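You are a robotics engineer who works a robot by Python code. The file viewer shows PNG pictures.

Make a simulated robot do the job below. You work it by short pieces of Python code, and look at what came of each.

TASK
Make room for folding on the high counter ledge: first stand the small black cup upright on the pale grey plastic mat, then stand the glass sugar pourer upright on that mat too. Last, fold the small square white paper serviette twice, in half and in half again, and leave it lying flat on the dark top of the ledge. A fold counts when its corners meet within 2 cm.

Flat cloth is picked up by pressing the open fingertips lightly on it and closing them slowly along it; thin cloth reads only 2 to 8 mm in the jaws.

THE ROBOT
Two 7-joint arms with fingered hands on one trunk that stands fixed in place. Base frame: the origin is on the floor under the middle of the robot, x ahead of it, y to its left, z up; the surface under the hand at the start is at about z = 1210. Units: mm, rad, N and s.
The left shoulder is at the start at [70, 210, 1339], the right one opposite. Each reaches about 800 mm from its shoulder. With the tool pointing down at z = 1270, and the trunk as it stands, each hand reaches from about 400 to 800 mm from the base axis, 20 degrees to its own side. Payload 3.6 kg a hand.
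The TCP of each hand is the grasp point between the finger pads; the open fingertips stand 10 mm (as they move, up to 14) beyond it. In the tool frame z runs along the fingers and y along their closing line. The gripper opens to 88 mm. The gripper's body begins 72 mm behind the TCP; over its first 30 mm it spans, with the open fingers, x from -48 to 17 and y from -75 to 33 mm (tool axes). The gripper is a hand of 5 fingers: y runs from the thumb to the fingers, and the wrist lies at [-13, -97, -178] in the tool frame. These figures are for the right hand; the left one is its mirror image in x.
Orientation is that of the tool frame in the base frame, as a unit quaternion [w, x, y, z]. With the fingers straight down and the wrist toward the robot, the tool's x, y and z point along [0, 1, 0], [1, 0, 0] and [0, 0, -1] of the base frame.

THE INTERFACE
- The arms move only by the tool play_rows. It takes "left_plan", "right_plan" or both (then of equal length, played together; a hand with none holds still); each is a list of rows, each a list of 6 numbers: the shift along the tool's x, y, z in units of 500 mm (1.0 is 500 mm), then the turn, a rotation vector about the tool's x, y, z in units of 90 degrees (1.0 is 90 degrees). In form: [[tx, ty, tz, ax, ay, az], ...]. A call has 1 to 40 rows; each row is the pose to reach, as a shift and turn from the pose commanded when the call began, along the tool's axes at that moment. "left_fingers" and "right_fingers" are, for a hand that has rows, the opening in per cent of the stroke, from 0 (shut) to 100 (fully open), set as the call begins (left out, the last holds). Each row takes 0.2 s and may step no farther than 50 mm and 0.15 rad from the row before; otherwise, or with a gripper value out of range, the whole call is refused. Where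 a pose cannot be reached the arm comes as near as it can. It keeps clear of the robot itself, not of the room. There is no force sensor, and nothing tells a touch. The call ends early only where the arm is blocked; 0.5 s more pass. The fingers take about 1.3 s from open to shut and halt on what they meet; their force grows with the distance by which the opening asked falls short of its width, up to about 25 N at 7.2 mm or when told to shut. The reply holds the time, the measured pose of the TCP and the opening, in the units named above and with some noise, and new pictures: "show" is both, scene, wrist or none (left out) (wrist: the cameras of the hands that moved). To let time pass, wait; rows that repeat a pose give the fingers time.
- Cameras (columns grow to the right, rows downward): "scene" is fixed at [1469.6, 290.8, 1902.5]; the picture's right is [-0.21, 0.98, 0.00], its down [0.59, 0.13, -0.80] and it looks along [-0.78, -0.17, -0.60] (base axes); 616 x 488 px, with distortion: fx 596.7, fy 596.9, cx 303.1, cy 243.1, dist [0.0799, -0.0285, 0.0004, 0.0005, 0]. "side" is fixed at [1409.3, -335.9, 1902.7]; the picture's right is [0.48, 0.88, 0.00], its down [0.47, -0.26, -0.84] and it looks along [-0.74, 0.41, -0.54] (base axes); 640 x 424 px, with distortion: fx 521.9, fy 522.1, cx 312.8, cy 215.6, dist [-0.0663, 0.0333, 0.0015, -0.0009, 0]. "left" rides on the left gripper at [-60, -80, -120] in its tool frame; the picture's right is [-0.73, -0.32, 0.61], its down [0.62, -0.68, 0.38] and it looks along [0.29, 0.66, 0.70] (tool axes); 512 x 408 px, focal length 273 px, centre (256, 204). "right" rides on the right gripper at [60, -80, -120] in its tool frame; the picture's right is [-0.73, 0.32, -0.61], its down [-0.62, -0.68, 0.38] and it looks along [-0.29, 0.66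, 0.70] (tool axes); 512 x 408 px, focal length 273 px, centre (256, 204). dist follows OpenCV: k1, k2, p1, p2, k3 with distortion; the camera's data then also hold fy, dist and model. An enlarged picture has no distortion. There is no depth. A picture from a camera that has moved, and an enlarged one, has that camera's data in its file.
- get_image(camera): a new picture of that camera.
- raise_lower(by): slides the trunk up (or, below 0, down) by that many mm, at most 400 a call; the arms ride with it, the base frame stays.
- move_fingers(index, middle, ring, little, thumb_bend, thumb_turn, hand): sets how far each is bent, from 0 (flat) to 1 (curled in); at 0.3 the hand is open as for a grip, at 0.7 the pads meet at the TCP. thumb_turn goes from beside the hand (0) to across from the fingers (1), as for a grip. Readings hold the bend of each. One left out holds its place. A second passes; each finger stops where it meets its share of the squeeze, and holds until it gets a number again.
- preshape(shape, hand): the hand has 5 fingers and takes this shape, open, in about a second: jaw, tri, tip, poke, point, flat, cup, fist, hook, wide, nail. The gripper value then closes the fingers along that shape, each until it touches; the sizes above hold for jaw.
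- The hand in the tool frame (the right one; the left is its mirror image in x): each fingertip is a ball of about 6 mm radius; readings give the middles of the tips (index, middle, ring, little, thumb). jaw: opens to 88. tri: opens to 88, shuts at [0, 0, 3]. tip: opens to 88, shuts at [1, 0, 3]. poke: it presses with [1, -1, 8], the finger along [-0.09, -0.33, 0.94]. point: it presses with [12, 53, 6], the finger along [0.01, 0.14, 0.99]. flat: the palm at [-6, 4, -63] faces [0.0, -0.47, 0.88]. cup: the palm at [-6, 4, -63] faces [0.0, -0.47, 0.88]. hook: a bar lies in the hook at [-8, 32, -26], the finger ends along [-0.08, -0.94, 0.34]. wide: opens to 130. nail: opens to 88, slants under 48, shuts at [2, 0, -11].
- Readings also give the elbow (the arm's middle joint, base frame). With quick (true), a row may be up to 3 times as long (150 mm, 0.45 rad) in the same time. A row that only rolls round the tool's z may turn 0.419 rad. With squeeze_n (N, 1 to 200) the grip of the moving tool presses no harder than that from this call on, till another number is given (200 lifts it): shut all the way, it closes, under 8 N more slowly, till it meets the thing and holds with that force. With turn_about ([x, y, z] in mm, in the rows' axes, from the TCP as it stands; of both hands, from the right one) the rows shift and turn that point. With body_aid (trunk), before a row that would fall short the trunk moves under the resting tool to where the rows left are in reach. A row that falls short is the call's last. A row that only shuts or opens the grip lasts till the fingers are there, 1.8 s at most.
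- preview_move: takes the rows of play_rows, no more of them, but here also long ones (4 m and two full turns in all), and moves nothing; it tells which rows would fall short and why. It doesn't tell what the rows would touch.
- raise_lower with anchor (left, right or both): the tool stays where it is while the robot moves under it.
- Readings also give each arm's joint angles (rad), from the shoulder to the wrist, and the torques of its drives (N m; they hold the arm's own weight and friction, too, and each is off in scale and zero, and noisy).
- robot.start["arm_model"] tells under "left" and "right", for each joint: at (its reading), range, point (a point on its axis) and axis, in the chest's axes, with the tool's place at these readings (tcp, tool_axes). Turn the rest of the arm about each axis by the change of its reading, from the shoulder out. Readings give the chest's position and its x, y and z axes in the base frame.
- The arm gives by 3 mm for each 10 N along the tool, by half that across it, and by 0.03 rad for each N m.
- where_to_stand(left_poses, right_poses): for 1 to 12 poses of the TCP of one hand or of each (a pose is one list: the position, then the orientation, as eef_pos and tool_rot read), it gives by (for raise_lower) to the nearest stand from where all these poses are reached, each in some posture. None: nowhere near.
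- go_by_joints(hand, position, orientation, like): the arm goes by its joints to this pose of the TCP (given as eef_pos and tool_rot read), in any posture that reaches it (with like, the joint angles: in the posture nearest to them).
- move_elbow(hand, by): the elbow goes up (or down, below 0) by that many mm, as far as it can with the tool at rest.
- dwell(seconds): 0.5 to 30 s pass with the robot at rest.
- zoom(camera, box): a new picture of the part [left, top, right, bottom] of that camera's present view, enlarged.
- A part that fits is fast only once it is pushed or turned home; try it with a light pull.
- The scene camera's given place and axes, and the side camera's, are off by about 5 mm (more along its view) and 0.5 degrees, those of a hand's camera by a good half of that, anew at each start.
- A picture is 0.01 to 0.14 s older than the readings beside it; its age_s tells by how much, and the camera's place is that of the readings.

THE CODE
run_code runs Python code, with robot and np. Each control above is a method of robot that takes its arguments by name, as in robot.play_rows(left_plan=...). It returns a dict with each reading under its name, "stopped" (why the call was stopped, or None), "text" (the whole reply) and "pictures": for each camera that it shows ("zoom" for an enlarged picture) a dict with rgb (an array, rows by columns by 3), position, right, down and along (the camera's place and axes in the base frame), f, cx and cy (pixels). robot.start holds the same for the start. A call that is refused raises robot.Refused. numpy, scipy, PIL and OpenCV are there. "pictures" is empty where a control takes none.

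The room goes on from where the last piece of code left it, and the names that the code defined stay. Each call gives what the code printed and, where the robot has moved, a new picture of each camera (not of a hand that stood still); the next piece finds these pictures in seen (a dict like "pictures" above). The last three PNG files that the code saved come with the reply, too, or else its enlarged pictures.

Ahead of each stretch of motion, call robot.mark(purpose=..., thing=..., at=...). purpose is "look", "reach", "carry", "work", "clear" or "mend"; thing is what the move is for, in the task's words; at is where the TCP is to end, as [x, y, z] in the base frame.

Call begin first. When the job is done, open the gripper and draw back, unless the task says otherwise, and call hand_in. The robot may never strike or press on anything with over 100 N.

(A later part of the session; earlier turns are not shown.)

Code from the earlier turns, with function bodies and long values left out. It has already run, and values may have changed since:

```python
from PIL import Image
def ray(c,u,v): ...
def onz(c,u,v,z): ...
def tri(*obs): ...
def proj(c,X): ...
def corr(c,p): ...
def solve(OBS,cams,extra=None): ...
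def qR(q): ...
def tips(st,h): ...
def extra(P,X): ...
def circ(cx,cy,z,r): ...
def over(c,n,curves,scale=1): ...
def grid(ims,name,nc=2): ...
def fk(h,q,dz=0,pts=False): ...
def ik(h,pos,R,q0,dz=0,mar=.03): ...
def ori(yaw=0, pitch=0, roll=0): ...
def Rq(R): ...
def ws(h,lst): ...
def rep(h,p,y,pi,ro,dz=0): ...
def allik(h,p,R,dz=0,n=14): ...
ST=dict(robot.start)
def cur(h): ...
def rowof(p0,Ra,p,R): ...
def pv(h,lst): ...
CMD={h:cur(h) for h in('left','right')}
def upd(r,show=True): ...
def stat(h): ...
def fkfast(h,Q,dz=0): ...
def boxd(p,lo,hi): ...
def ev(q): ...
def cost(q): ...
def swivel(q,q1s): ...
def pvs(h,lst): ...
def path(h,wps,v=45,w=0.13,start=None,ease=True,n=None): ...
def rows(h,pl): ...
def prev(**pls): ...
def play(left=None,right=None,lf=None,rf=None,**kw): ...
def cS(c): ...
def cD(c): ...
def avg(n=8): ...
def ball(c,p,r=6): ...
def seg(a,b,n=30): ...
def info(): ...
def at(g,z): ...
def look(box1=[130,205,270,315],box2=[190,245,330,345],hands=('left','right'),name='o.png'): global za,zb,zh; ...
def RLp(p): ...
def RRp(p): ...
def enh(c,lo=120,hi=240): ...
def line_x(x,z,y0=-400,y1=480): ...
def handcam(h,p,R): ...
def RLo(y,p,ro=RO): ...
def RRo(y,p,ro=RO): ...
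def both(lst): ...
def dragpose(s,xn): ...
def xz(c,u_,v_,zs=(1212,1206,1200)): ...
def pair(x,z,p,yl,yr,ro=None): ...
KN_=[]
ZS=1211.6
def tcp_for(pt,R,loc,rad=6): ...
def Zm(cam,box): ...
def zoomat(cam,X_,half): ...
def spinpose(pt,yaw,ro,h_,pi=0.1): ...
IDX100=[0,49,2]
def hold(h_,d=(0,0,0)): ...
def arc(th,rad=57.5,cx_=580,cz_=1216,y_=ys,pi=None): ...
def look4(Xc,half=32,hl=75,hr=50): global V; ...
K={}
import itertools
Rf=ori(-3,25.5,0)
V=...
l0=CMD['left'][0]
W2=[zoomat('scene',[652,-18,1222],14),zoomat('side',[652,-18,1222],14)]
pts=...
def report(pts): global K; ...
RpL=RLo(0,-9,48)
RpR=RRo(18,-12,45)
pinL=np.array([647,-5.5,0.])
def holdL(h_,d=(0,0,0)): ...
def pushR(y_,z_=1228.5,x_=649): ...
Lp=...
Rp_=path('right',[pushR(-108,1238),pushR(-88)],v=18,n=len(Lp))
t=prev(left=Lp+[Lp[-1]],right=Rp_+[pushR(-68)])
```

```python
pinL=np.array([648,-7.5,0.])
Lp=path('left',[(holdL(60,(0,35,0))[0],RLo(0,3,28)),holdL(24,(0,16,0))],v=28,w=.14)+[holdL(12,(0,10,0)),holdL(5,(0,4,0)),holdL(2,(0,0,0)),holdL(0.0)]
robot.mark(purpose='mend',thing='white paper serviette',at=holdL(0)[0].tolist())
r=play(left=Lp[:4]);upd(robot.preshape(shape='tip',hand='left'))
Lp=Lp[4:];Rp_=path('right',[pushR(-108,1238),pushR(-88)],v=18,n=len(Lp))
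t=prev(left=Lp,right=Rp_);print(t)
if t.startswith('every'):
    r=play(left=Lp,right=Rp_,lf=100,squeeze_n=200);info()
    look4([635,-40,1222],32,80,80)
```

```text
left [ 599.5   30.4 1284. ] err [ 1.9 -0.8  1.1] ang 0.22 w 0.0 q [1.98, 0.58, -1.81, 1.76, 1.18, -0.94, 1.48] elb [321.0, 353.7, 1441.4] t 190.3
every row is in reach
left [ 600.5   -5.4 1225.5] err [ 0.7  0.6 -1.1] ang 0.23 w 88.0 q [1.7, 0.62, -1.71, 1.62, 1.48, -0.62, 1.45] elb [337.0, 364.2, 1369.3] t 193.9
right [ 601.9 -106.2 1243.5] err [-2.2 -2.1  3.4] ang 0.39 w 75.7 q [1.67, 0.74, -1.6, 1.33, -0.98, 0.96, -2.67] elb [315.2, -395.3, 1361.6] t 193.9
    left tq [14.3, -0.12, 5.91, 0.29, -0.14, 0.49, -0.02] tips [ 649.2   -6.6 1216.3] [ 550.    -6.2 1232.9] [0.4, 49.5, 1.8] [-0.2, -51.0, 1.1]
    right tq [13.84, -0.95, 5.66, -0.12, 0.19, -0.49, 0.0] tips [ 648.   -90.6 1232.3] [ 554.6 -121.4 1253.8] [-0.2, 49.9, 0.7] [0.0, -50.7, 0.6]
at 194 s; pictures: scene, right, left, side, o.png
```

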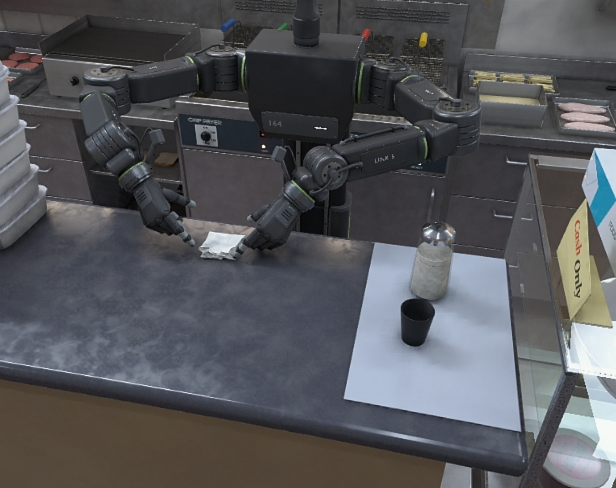

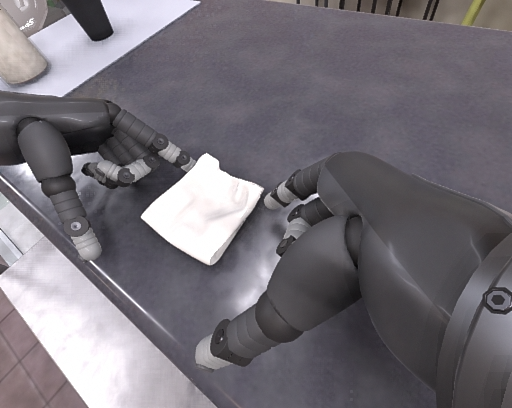

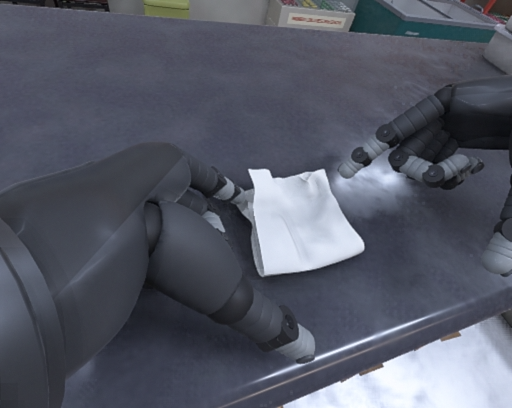

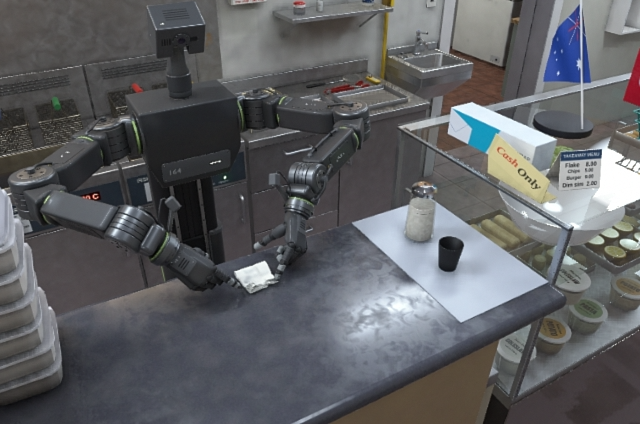

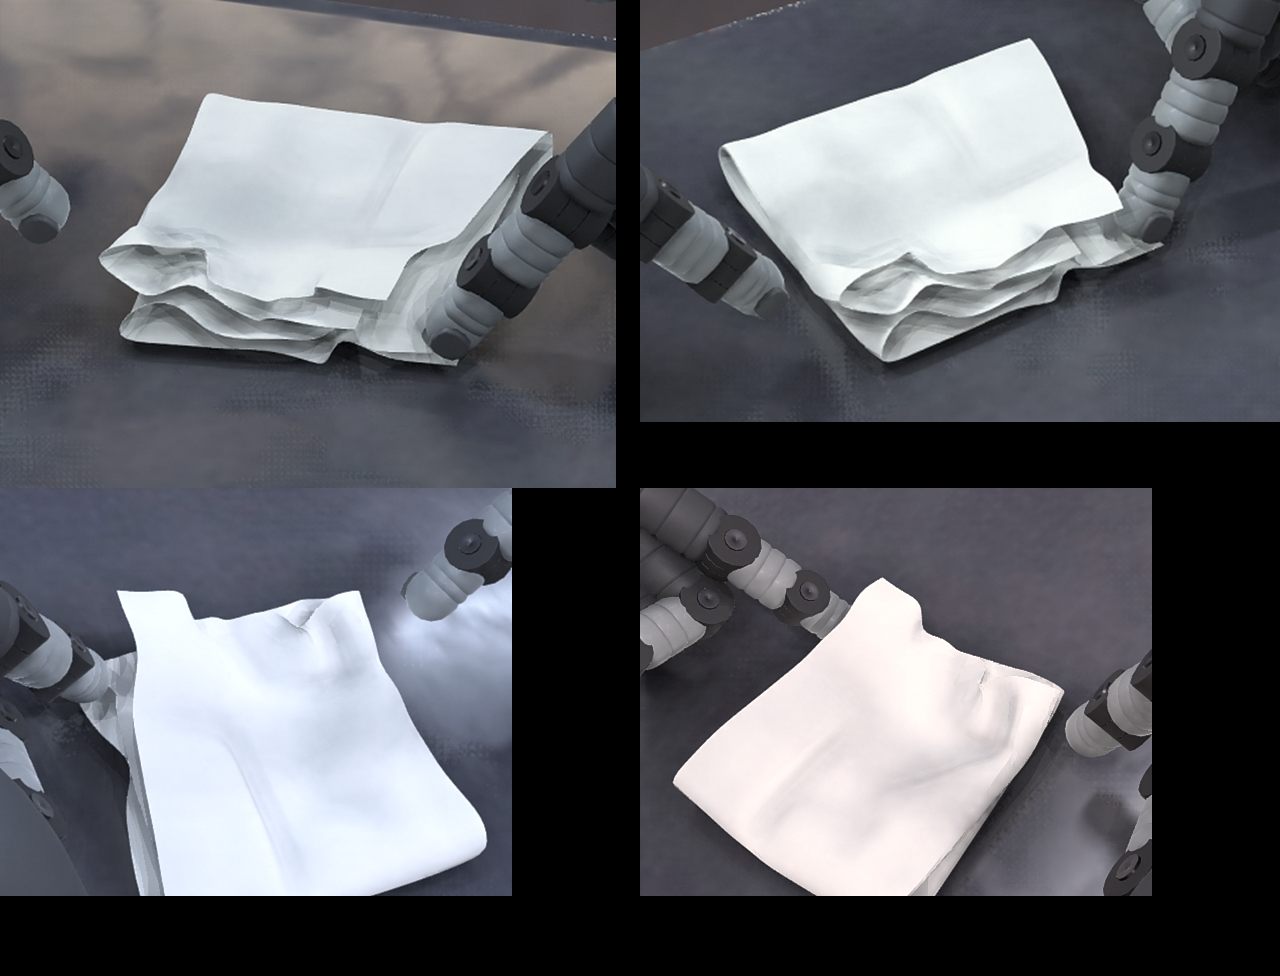

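```python
print('tip',tri((V[0],42,208),(V[1],124,287)),'nF',tri((V[0],99,257),(V[1],201,301)))
Rp_=[pushR(y_,1225.5,651) for y_ in(-84,-79,-75,-71,-68,-66)]
r=play(right=Rp_,left=[holdL(-.3)]*len(Rp_));info()
look4([635,-40,1222],32,80,80)
```

```text
tip (array([ 649.7,  -87.7, 1234.4]), [0.4, 0.4]) nF (array([ 655.9,  -74.4, 1229.7]), [0.2, 0.2])
left [ 600.5   -5.2 1225.6] err [ 0.7  0.8 -0.7] ang 0.23 w 88.0 q [1.7, 0.62, -1.71, 1.62, 1.48, -0.62, 1.45] elb [337.0, 364.2, 1369.3] t 198.0
right [ 605.6  -84.1 1238.1] err [-0.5 -2.   1. ] ang 0.39 w 75.7 q [1.66, 0.69, -1.61, 1.32, -1.0, 0.93, -2.64] elb [328.6, -380.2, 1360.3] t 198.0
    left tq [14.7, -0.42, 6.22, -0.37, -0.09, 0.54, 0.01] tips [ 649.2   -6.4 1216.4] [ 550.   -6. 1233.] [0.4, 49.5, 1.8] [-0.2, -51.0, 1.1]
    right tq [15.31, -0.91, 5.98, 0.17, 0.22, -0.42, -0.03] tips [ 651.7  -68.5 1226.9] [ 558.3  -99.3 1248.4] [-0.2, 49.9, 0.7] [0.0, -50.7, 0.6]
at 198 s; pictures: scene, right, side, o.png
```

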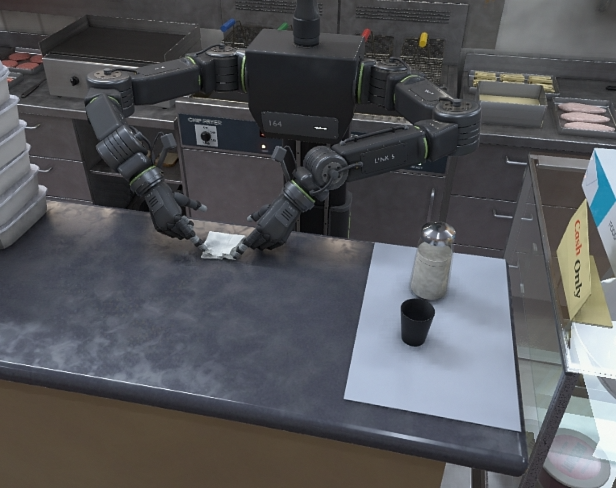

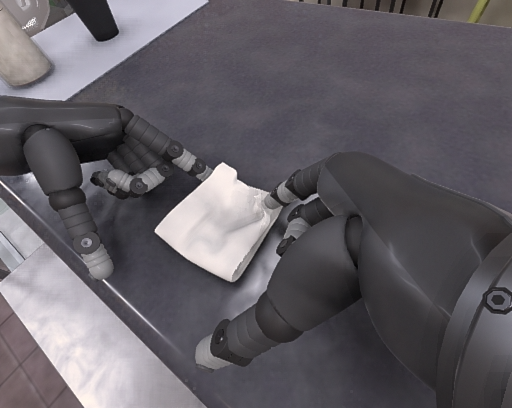

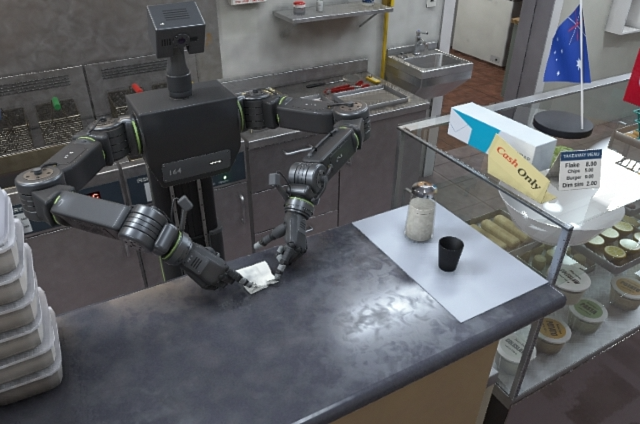

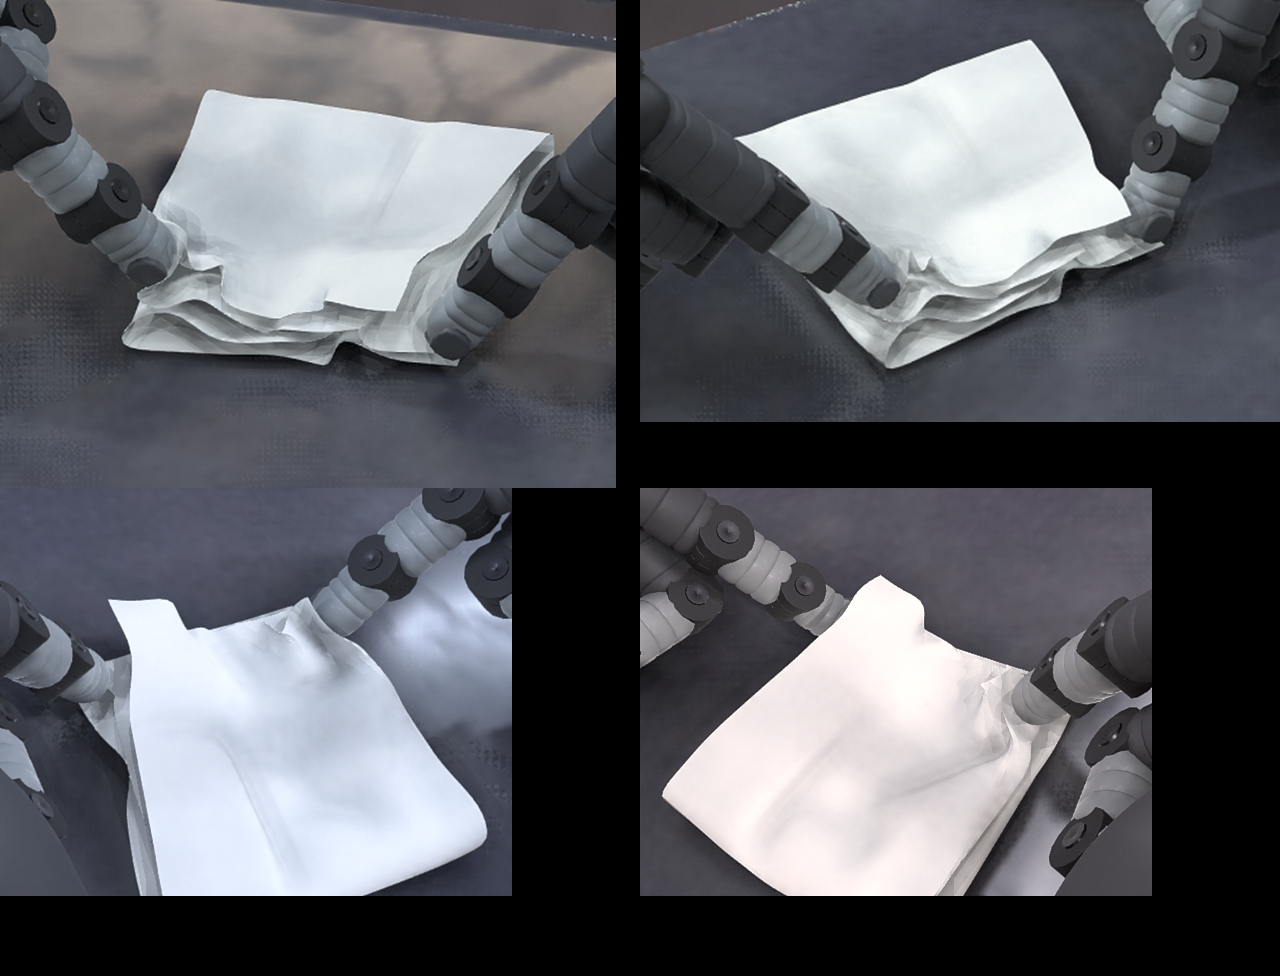

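```python
W2=[zoomat('scene',[652,-18,1222],14),zoomat('side',[652,-18,1222],14)]
grid([Image.fromarray(c['rgb']) for c in W2],'o.png')
print('L4',tri((V[0],395,311),(V[1],491,215)),'L1',tri((V[0],457,366),(V[1],524,243)),'fF',tri((V[0],122,341),(V[1],249,368)))
```

```text
L4 (array([ 660.5,  -13.8, 1230.5]), [0.1, 0.1]) L1 (array([ 654.8,   -4.4, 1214.8]), [0.2, 0.2]) fF (array([ 663.5,  -68.5, 1215.9]), [0.3, 0.3])
at 200 s; pictures: o.png
```

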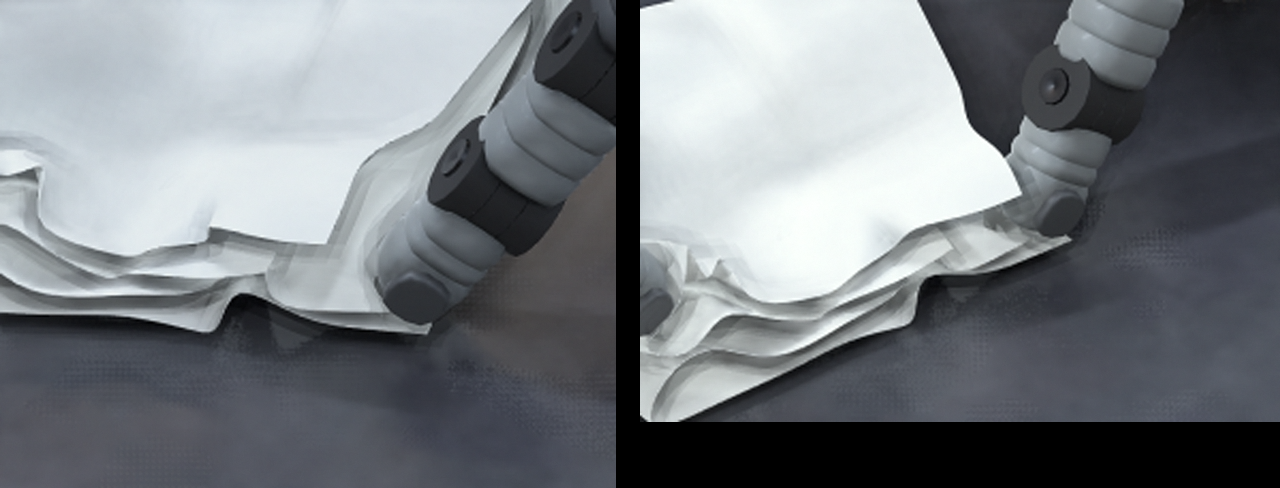

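```python
r=play(left=[holdL(0,(0.3*k,-1.4*k,0)) for k in(1,2,3,4)]);info()
look4([635,-40,1222],32,80,80)
```

```text
left [ 601.5   -8.6 1226.2] err [ 0.5  3.  -0.4] ang 0.23 w 88.0 q [1.7, 0.6, -1.7, 1.62, 1.48, -0.62, 1.46] elb [336.6, 362.8, 1369.7] t 203.7
    left tq [14.78, -1.12, 6.16, -0.32, -0.15, 0.55, -0.01] tips [ 650.2   -9.8 1217. ] [ 551.    -9.4 1233.6] [0.4, 49.5, 1.8] [-0.2, -51.0, 1.1]
    right tq [14.45, -0.74, 6.13, -0.11, 0.16, -0.36, -0.11] tips [ 651.7  -68.5 1227.1] [ 558.3  -99.3 1248.6] [-0.2, 49.9, 0.7] [0.0, -50.7, 0.6]
at 204 s; pictures: scene, left, side, o.png
```

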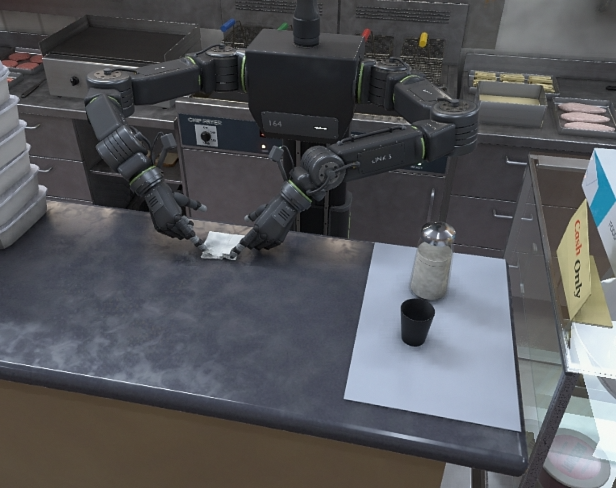

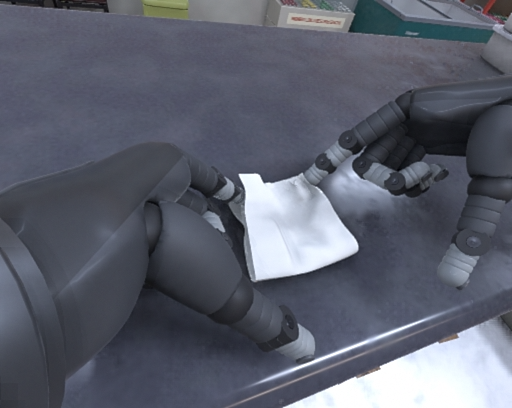

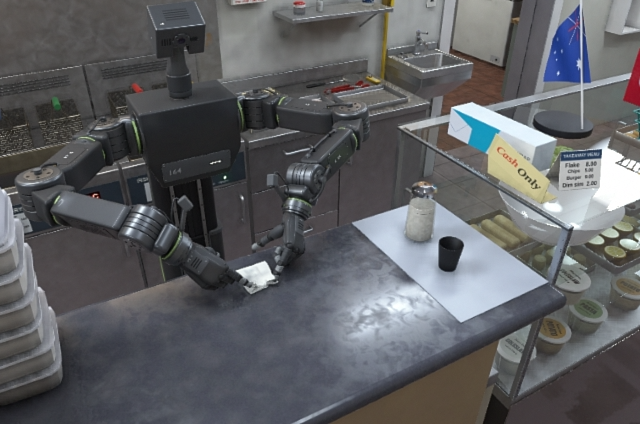

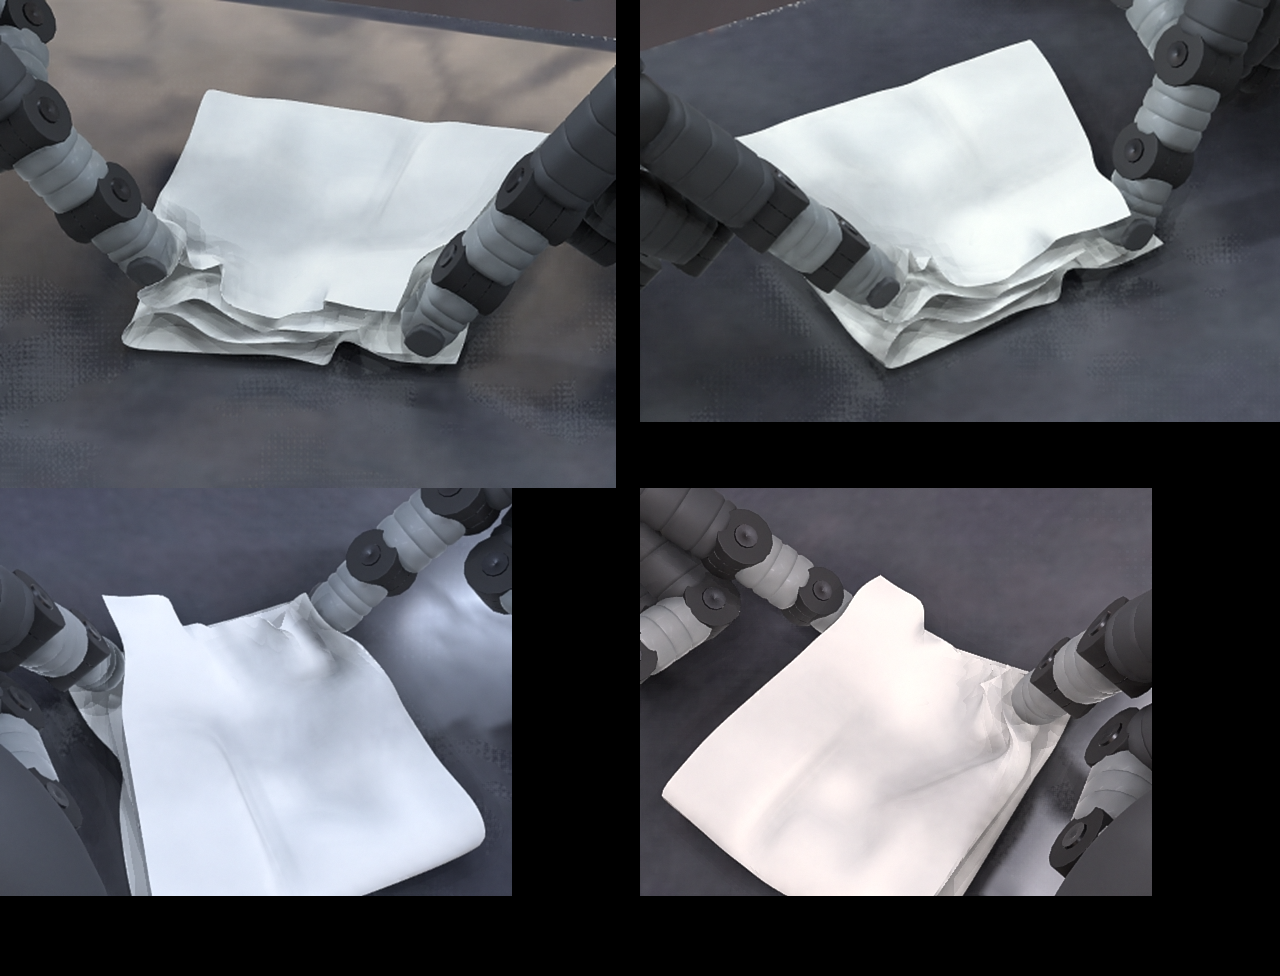

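```python
print('tip',tri((V[0],432,326),(V[1],499,221)))
r=play(left=[holdL(-1.2,(1.2,-5,0)),holdL(-2.0,(1.2,-5,0))]+[holdL(-2.0,(1.2+0.3*k,-5-1.3*k,0)) for k in(1,2,3,4)]);info()
look4([635,-40,1222],32,80,80)
```

```text
tip (array([ 653.7,   -9.3, 1222.3]), [0.2, 0.2])
left [ 603.8  -15.7 1226.5] err [1.6 0.5 1.9] ang 0.23 w 88.0 q [1.69, 0.58, -1.7, 1.6, 1.47, -0.62, 1.46] elb [341.3, 355.1, 1368.4] t 207.7
    left tq [14.33, -0.91, 5.69, -0.24, -0.19, 0.47, 0.05] tips [ 652.5  -16.9 1217.3] [ 553.3  -16.5 1233.9] [0.4, 49.5, 1.8] [-0.2, -51.0, 1.1]
    right tq [14.54, -0.81, 5.72, -0.12, 0.24, -0.4, -0.01] tips [ 651.6  -68.4 1227.2] [ 558.2  -99.2 1248.7] [-0.2, 49.9, 0.7] [0.0, -50.7, 0.6]
at 208 s; pictures: scene, left, side, o.png
```

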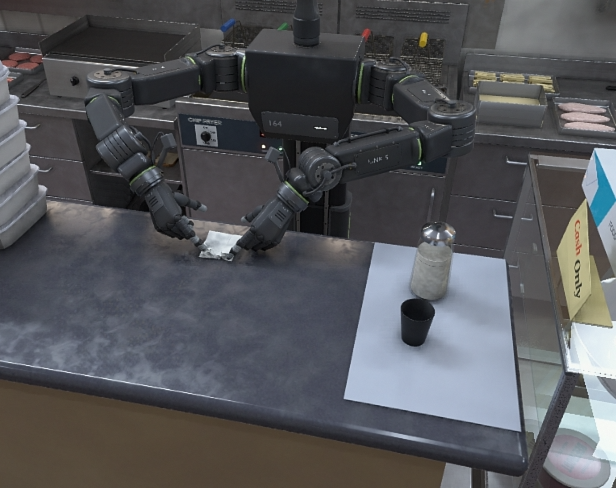

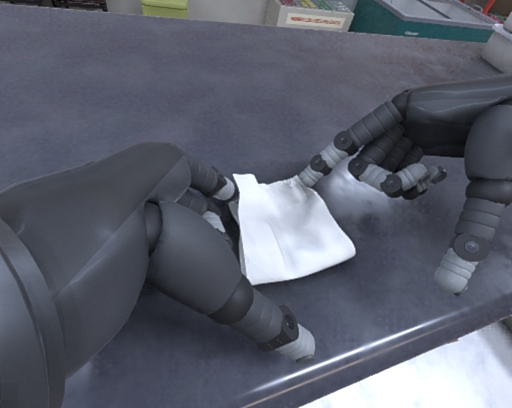

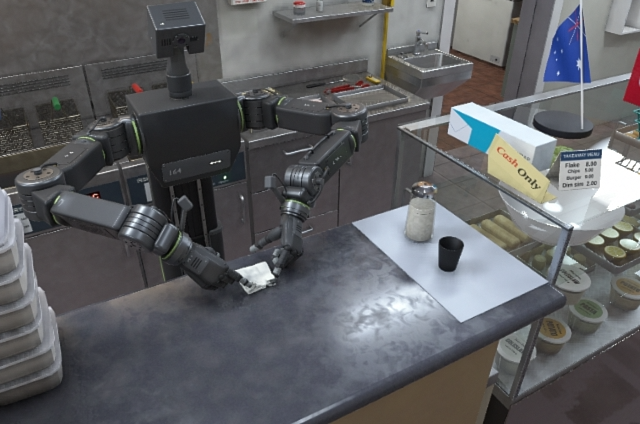

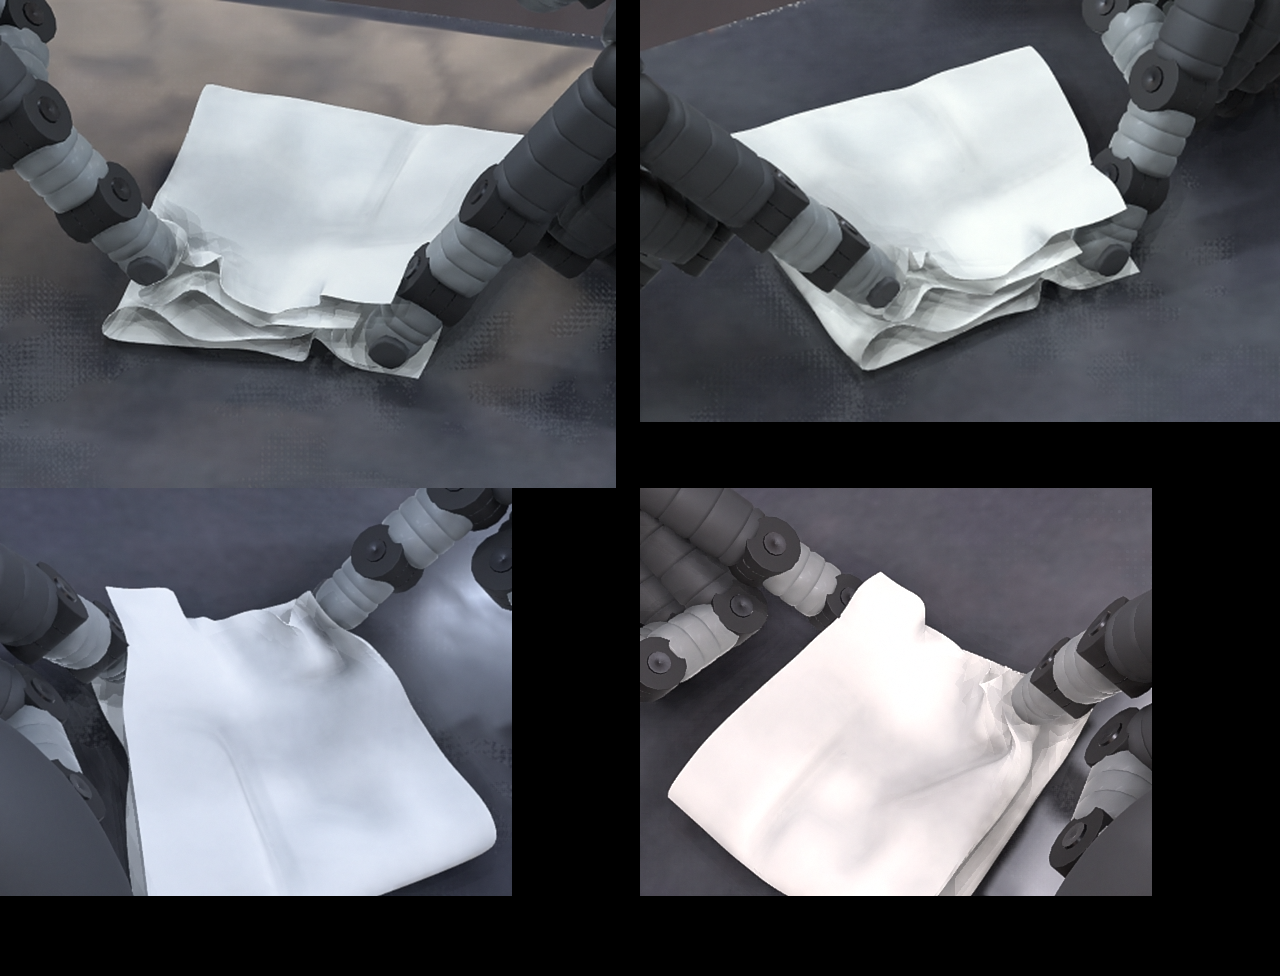

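```python
robot.mark(purpose='clear',thing='white paper serviette',at=holdL(40,(3,35,0))[0].tolist())
Lp=[holdL(h_,(2.4+dx,-10+dy,0)) for h_,dx,dy in((1,0,0),(3.5,.5,1.5),(6,1.5,7),(11,2,16),(22,2,30),(34,1,42),(40,0,46))]
Rp_=[pushR(y_,z_,651) for y_,z_ in((-66,1225.5),(-66,1225.5),(-68,1226.5),(-75,1229),(-88,1237),(-103,1248),(-110,1254))]
r=play(left=Lp,right=Rp_)
look4([635,-40,1222],30,70,70)
W2=[zoomat('scene',[654,-20,1222],14),zoomat('side',[654,-20,1222],14)]
grid([Image.fromarray(c['rgb']) for c in W2],'o1.png')
```

```text
left [ 603.5   31.4 1266.9] err [1.3 1.4 0.3] ang 0.15 w 87.9 q [1.75, 0.7, -1.66, 1.62, 1.64, -0.7, 1.3] elb [320.4, 385.4, 1379.3] t 210.1
right [ 605.2 -127.2 1266.9] err [-0.9 -1.1  1.3] ang 0.39 w 75.7 q [1.71, 0.75, -1.59, 1.28, -0.94, 1.04, -2.7] elb [310.6, -396.3, 1370.0] t 210.1
at 212 s; pictures: scene, right, left, side, o.png, o1.png
```

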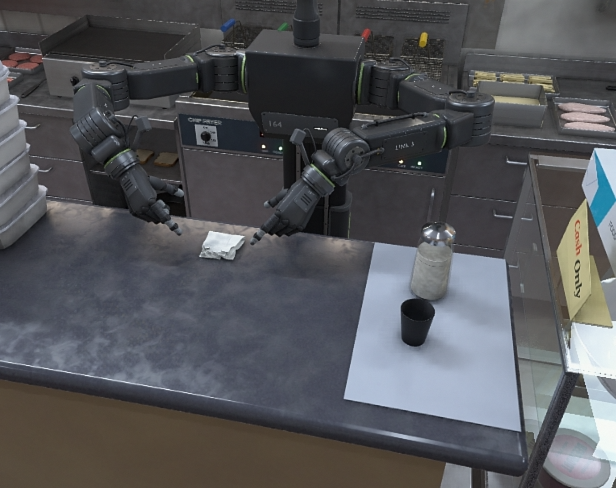

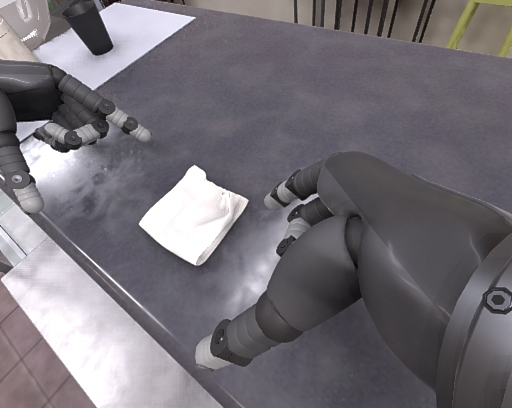

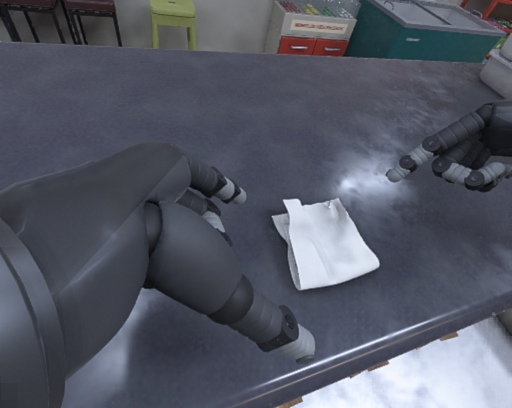

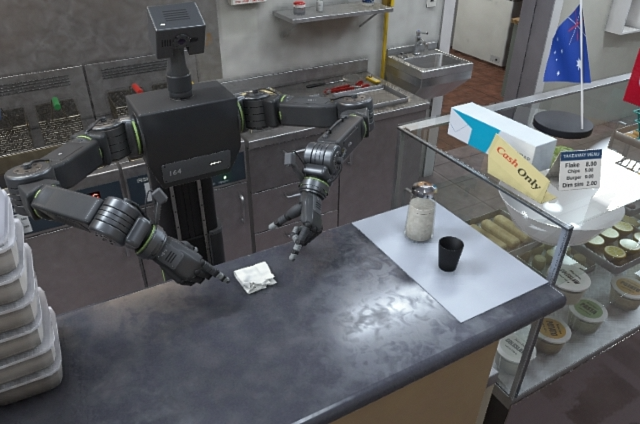

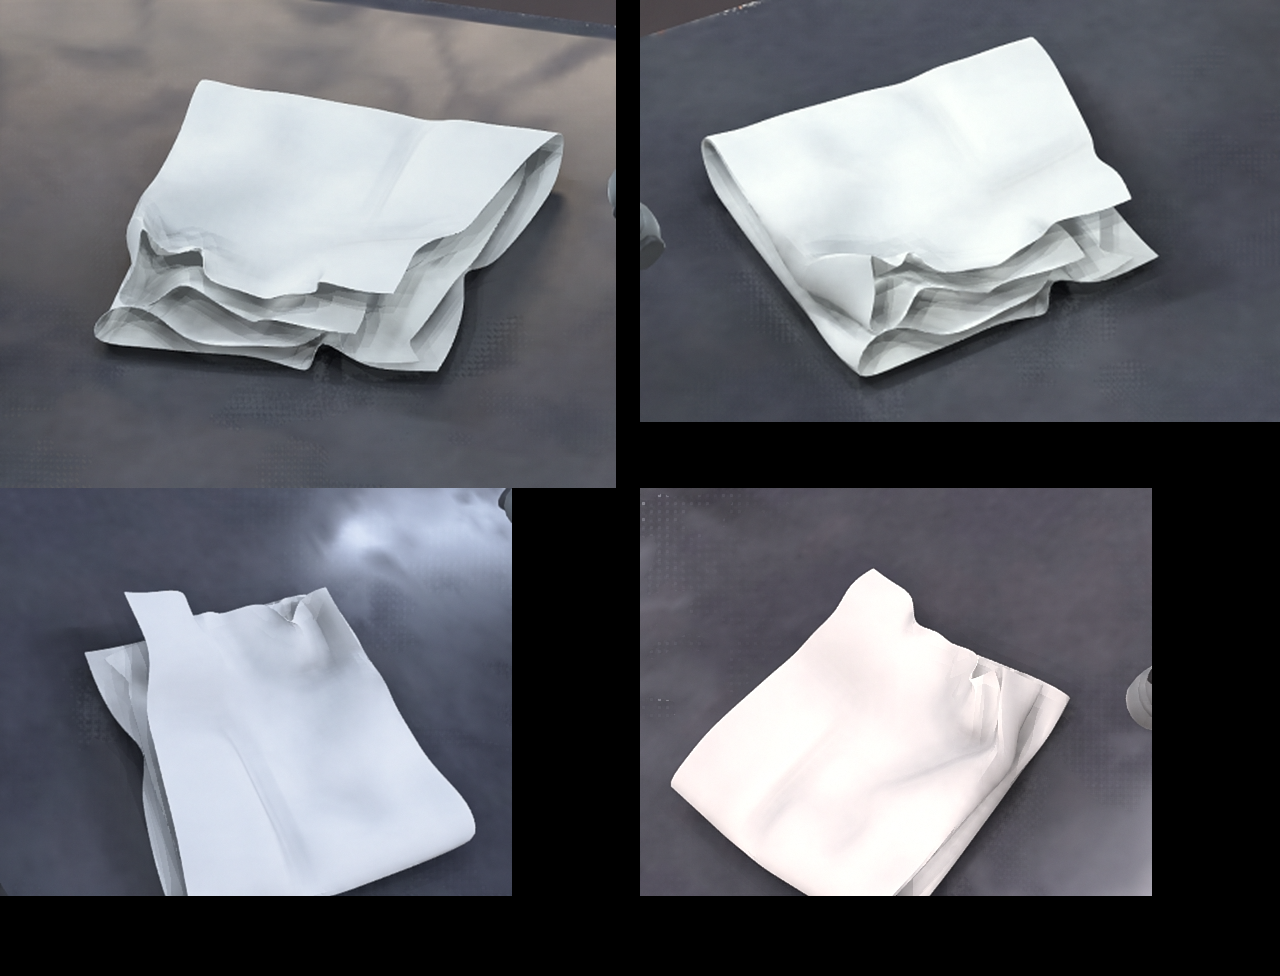

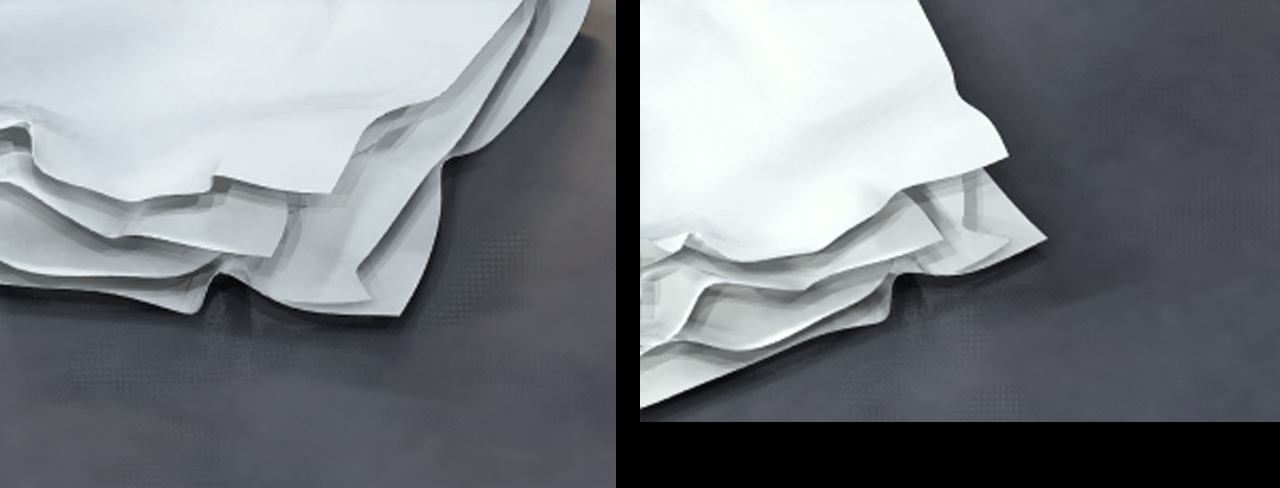

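```python
pts={'L1':[(W2[0],402,316),(W2[1],407,238)],'L2':[(W2[0],371,301),(W2[1],370,239)],'L3':[(W2[0],271,257),(W2[1],302,238)],
'L4':[(W2[0],331,194),(W2[1],369,156)],'fF':[(V[0],94,333),(V[1],221,373)],'nF':[(V[0],144,231),(V[1],233,256)],'nFlow':[(V[0],125,310),(V[1],232,333)],
'peak':[(V[0],200,250),(V[1],271,253)],'bendR':[(V[0],204,80),(V[1],67,138)],'bendL':[(V[0],561,133),(V[1],392,37)]}
report(pts)
```

```text
L1 (array([ 656.4,   -8.8, 1215.4]), [0.0, 0.0]) 
L2 (array([ 654.2,  -13.2, 1215.3]), [0.1, 0.1]) 
L3 (array([ 656.6,  -24. , 1221.7]), [0.1, 0.1]) 
L4 (array([ 659.4,  -15. , 1234.4]), [0.1, 0.1]) 
fF (array([ 661.8,  -72.5, 1217.2]), [0.2, 0.2]) 
nF (array([ 652. ,  -64.6, 1234.7]), [0.0, 0.0]) 
nFlow (array([ 656.9,  -67.8, 1220.4]), [0.5, 0.5]) 
peak (array([ 648.3,  -55.7, 1229.1]), [0.0, 0.0]) 
bendR (array([ 592.3,  -75. , 1224.7]), [0.1, 0.1]) 
bendL (array([ 590.3,   -5.1, 1221.9]), [0.1, 0.1]) 
L1 L2 4.9 4.9
L1 L3 16.5 15.2
L1 L4 20.2 6.9
L2 L3 12.8 11.1
L2 L4 19.9 5.5
L3 L4 15.8 9.4
fold corners 21.607110536167728
at 212 s; pictures: none, as the robot has not moved
```

```python
def tipL(x_,y_,z_):return np.array([x_,y_,z_],float)-RpL@np.array(IDX100),RpL
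def tipR(x_,y_,z_):return np.array([x_,y_,z_],float)-RpR@np.array(IDX100),RpR
robot.mark(purpose='work',thing='white paper serviette',at=tipL(656,-14,1218)[0].tolist())
Lw=[(652,22,1256),(653,2,1253),(653,-12,1248),(653,-16,1242),(654,-16,1236),(655,-15,1230),(656,-14,1224),(656.5,-13.5,1220),(656.5,-13.5,1218)]
Rw=[(651,-96,1254),(650,-76,1252),(650,-61,1248),(650,-57,1242),(650.5,-58,1236),(651,-60,1230),(652,-62,1225),(652.5,-63,1221),(652.5,-63,1219)]
Lp=[tipL(*w) for w in Lw];Rp_=[tipR(*w) for w in Rw]
t=prev(left=Lp,right=Rp_);print(t)
if t.startswith('every'):
    r=play(left=Lp,right=Rp_);info()
    look4([635,-40,1222],30,70,70)
```

```text
every row is in reach
left [ 607.1  -11.1 1226.6] err [-1.2  0.9 -0.4] ang 0.23 w 87.9 q [1.7, 0.58, -1.71, 1.58, 1.51, -0.61, 1.42] elb [341.1, 356.1, 1369.7] t 214.7
right [ 604.8  -82.  1231.9] err [-2.8 -2.9  1.3] ang 0.39 w 75.7 q [1.65, 0.69, -1.6, 1.33, -1.01, 0.92, -2.64] elb [323.8, -383.5, 1357.6] t 214.7
    left tq [15.13, -1.09, 6.15, 0.18, -0.18, 0.46, 0.0] tips [ 655.8  -12.3 1217.4] [ 556.6  -11.9 1234. ] [0.4, 49.5, 1.8] [-0.2, -51.0, 1.1]
    right tq [14.3, -0.88, 6.09, -0.08, 0.2, -0.43, -0.05] tips [ 650.9  -66.4 1220.7] [ 557.5  -97.2 1242.2] [-0.2, 49.9, 0.7] [0.0, -50.7, 0.6]
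at 215 s; pictures: scene, right, left, side, o.png
```

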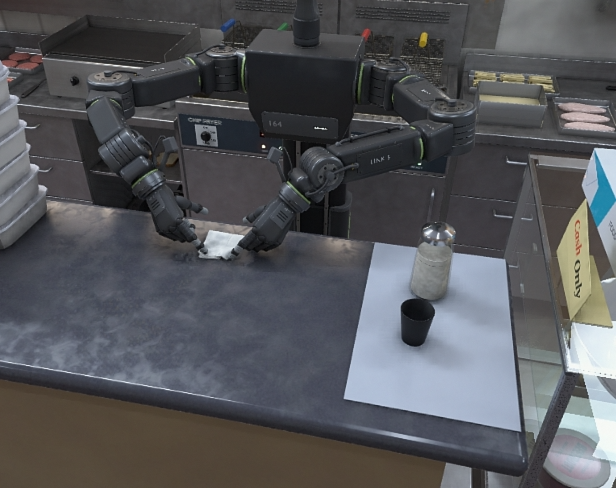

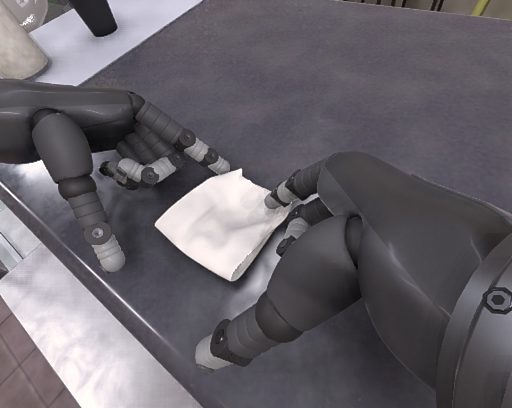

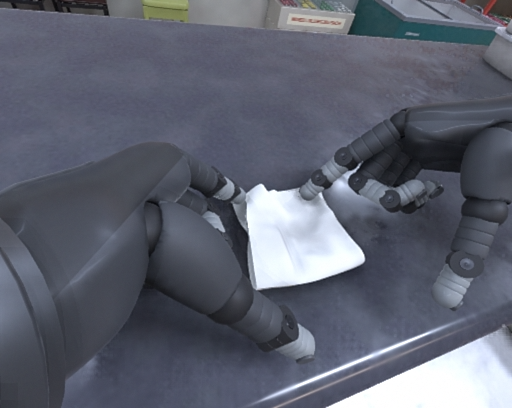

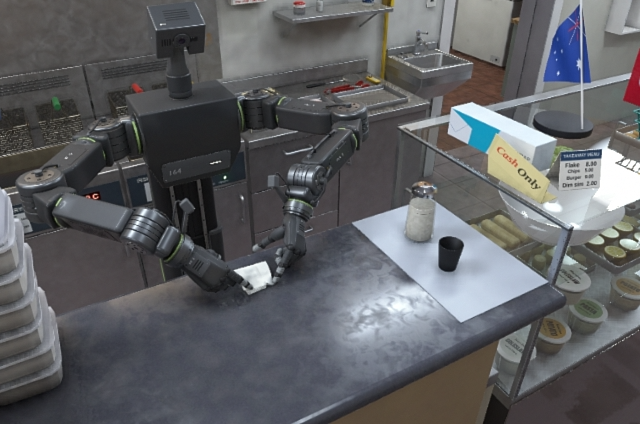

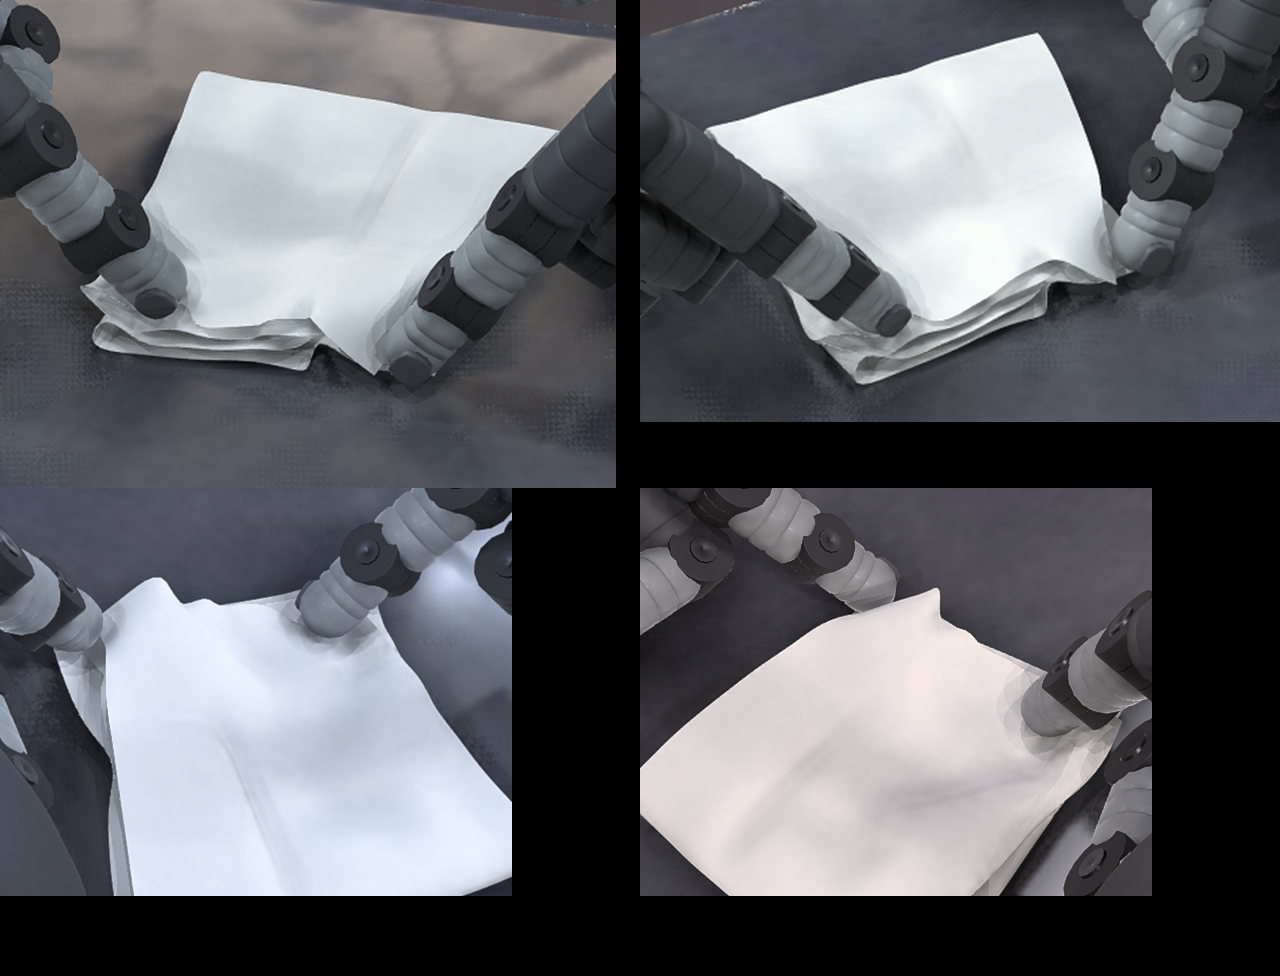

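```python
print(CMD)
print(stat('left'));print(stat('right'))
```

```text
{'left': (array([ 608.3,  -12. , 1227. ]), array([[-0.1,  1. , -0.1],
       [ 0.7,  0. , -0.7],
       [-0.7, -0.2, -0.7]])), 'right': (array([ 607.6,  -79.1, 1230.6]), array([[-0.1,  0.9, -0.4],
       [ 0.7,  0.3,  0.6],
       [ 0.7, -0.2, -0.7]]))}
left [ 607.1  -11.1 1226.6] err [-1.2  0.9 -0.4] ang 0.23 w 87.9 q [1.7, 0.58, -1.71, 1.58, 1.51, -0.61, 1.42] elb [341.1, 356.1, 1369.7] t 214.7
None
right [ 604.8  -82.  1231.9] err [-2.8 -2.9  1.3] ang 0.39 w 75.7 q [1.65, 0.69, -1.6, 1.33, -1.01, 0.92, -2.64] elb [323.8, -383.5, 1357.6] t 214.7
None
at 215 s; pictures: none, as the robot has not moved
```

```python
robot.dwell(seconds=1.5)
robot.mark(purpose='clear',thing='paper serviette',at=[600,30,1275])
wl=[tipL(656.5,-13.5,1226),tipL(656.5,-12,1240),tipL(650,10,1268)]
wr=[tipR(652.5,-63,1227),tipR(652.5,-64,1241),tipR(648,-85,1269)]
pl=path('left',wl,n=9);pr=path('right',wr,n=9)
print(prev(left=pl,right=pr))
for a in pl:print(a[0])
play(left=pl,right=pr)
robot.dwell(seconds=1.0)
look4([640,-35,1220],half=32)
```

```text
every row is in reach
[ 608.3  -12.  1231.7]
[ 608.3  -11.8 1239.5]
[ 608.3  -10.8 1247.2]
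[ 608.    -8.8 1254.7]
[ 607.1   -5.1 1261.5]
[ 605.6   -0.3 1267.5]
[ 603.8    5.3 1272.6]
[ 602.4    9.6 1275.7]
[ 601.8   11.5 1277. ]
left [ 602.2   12.  1276.9] err [ 0.4  0.5 -0.1] ang 0.23 w 87.9 q [1.78, 0.65, -1.66, 1.6, 1.63, -0.7, 1.35] elb [328.5, 372.7, 1388.1] t 221.0
right [ 601.2 -102.4 1281.1] err [-1.9 -1.3  0.5] ang 0.39 w 75.7 q [1.75, 0.72, -1.6, 1.3, -0.96, 1.02, -2.64] elb [318.4, -390.9, 1381.2] t 221.0
at 222 s; pictures: scene, right, left, side, o.png
```

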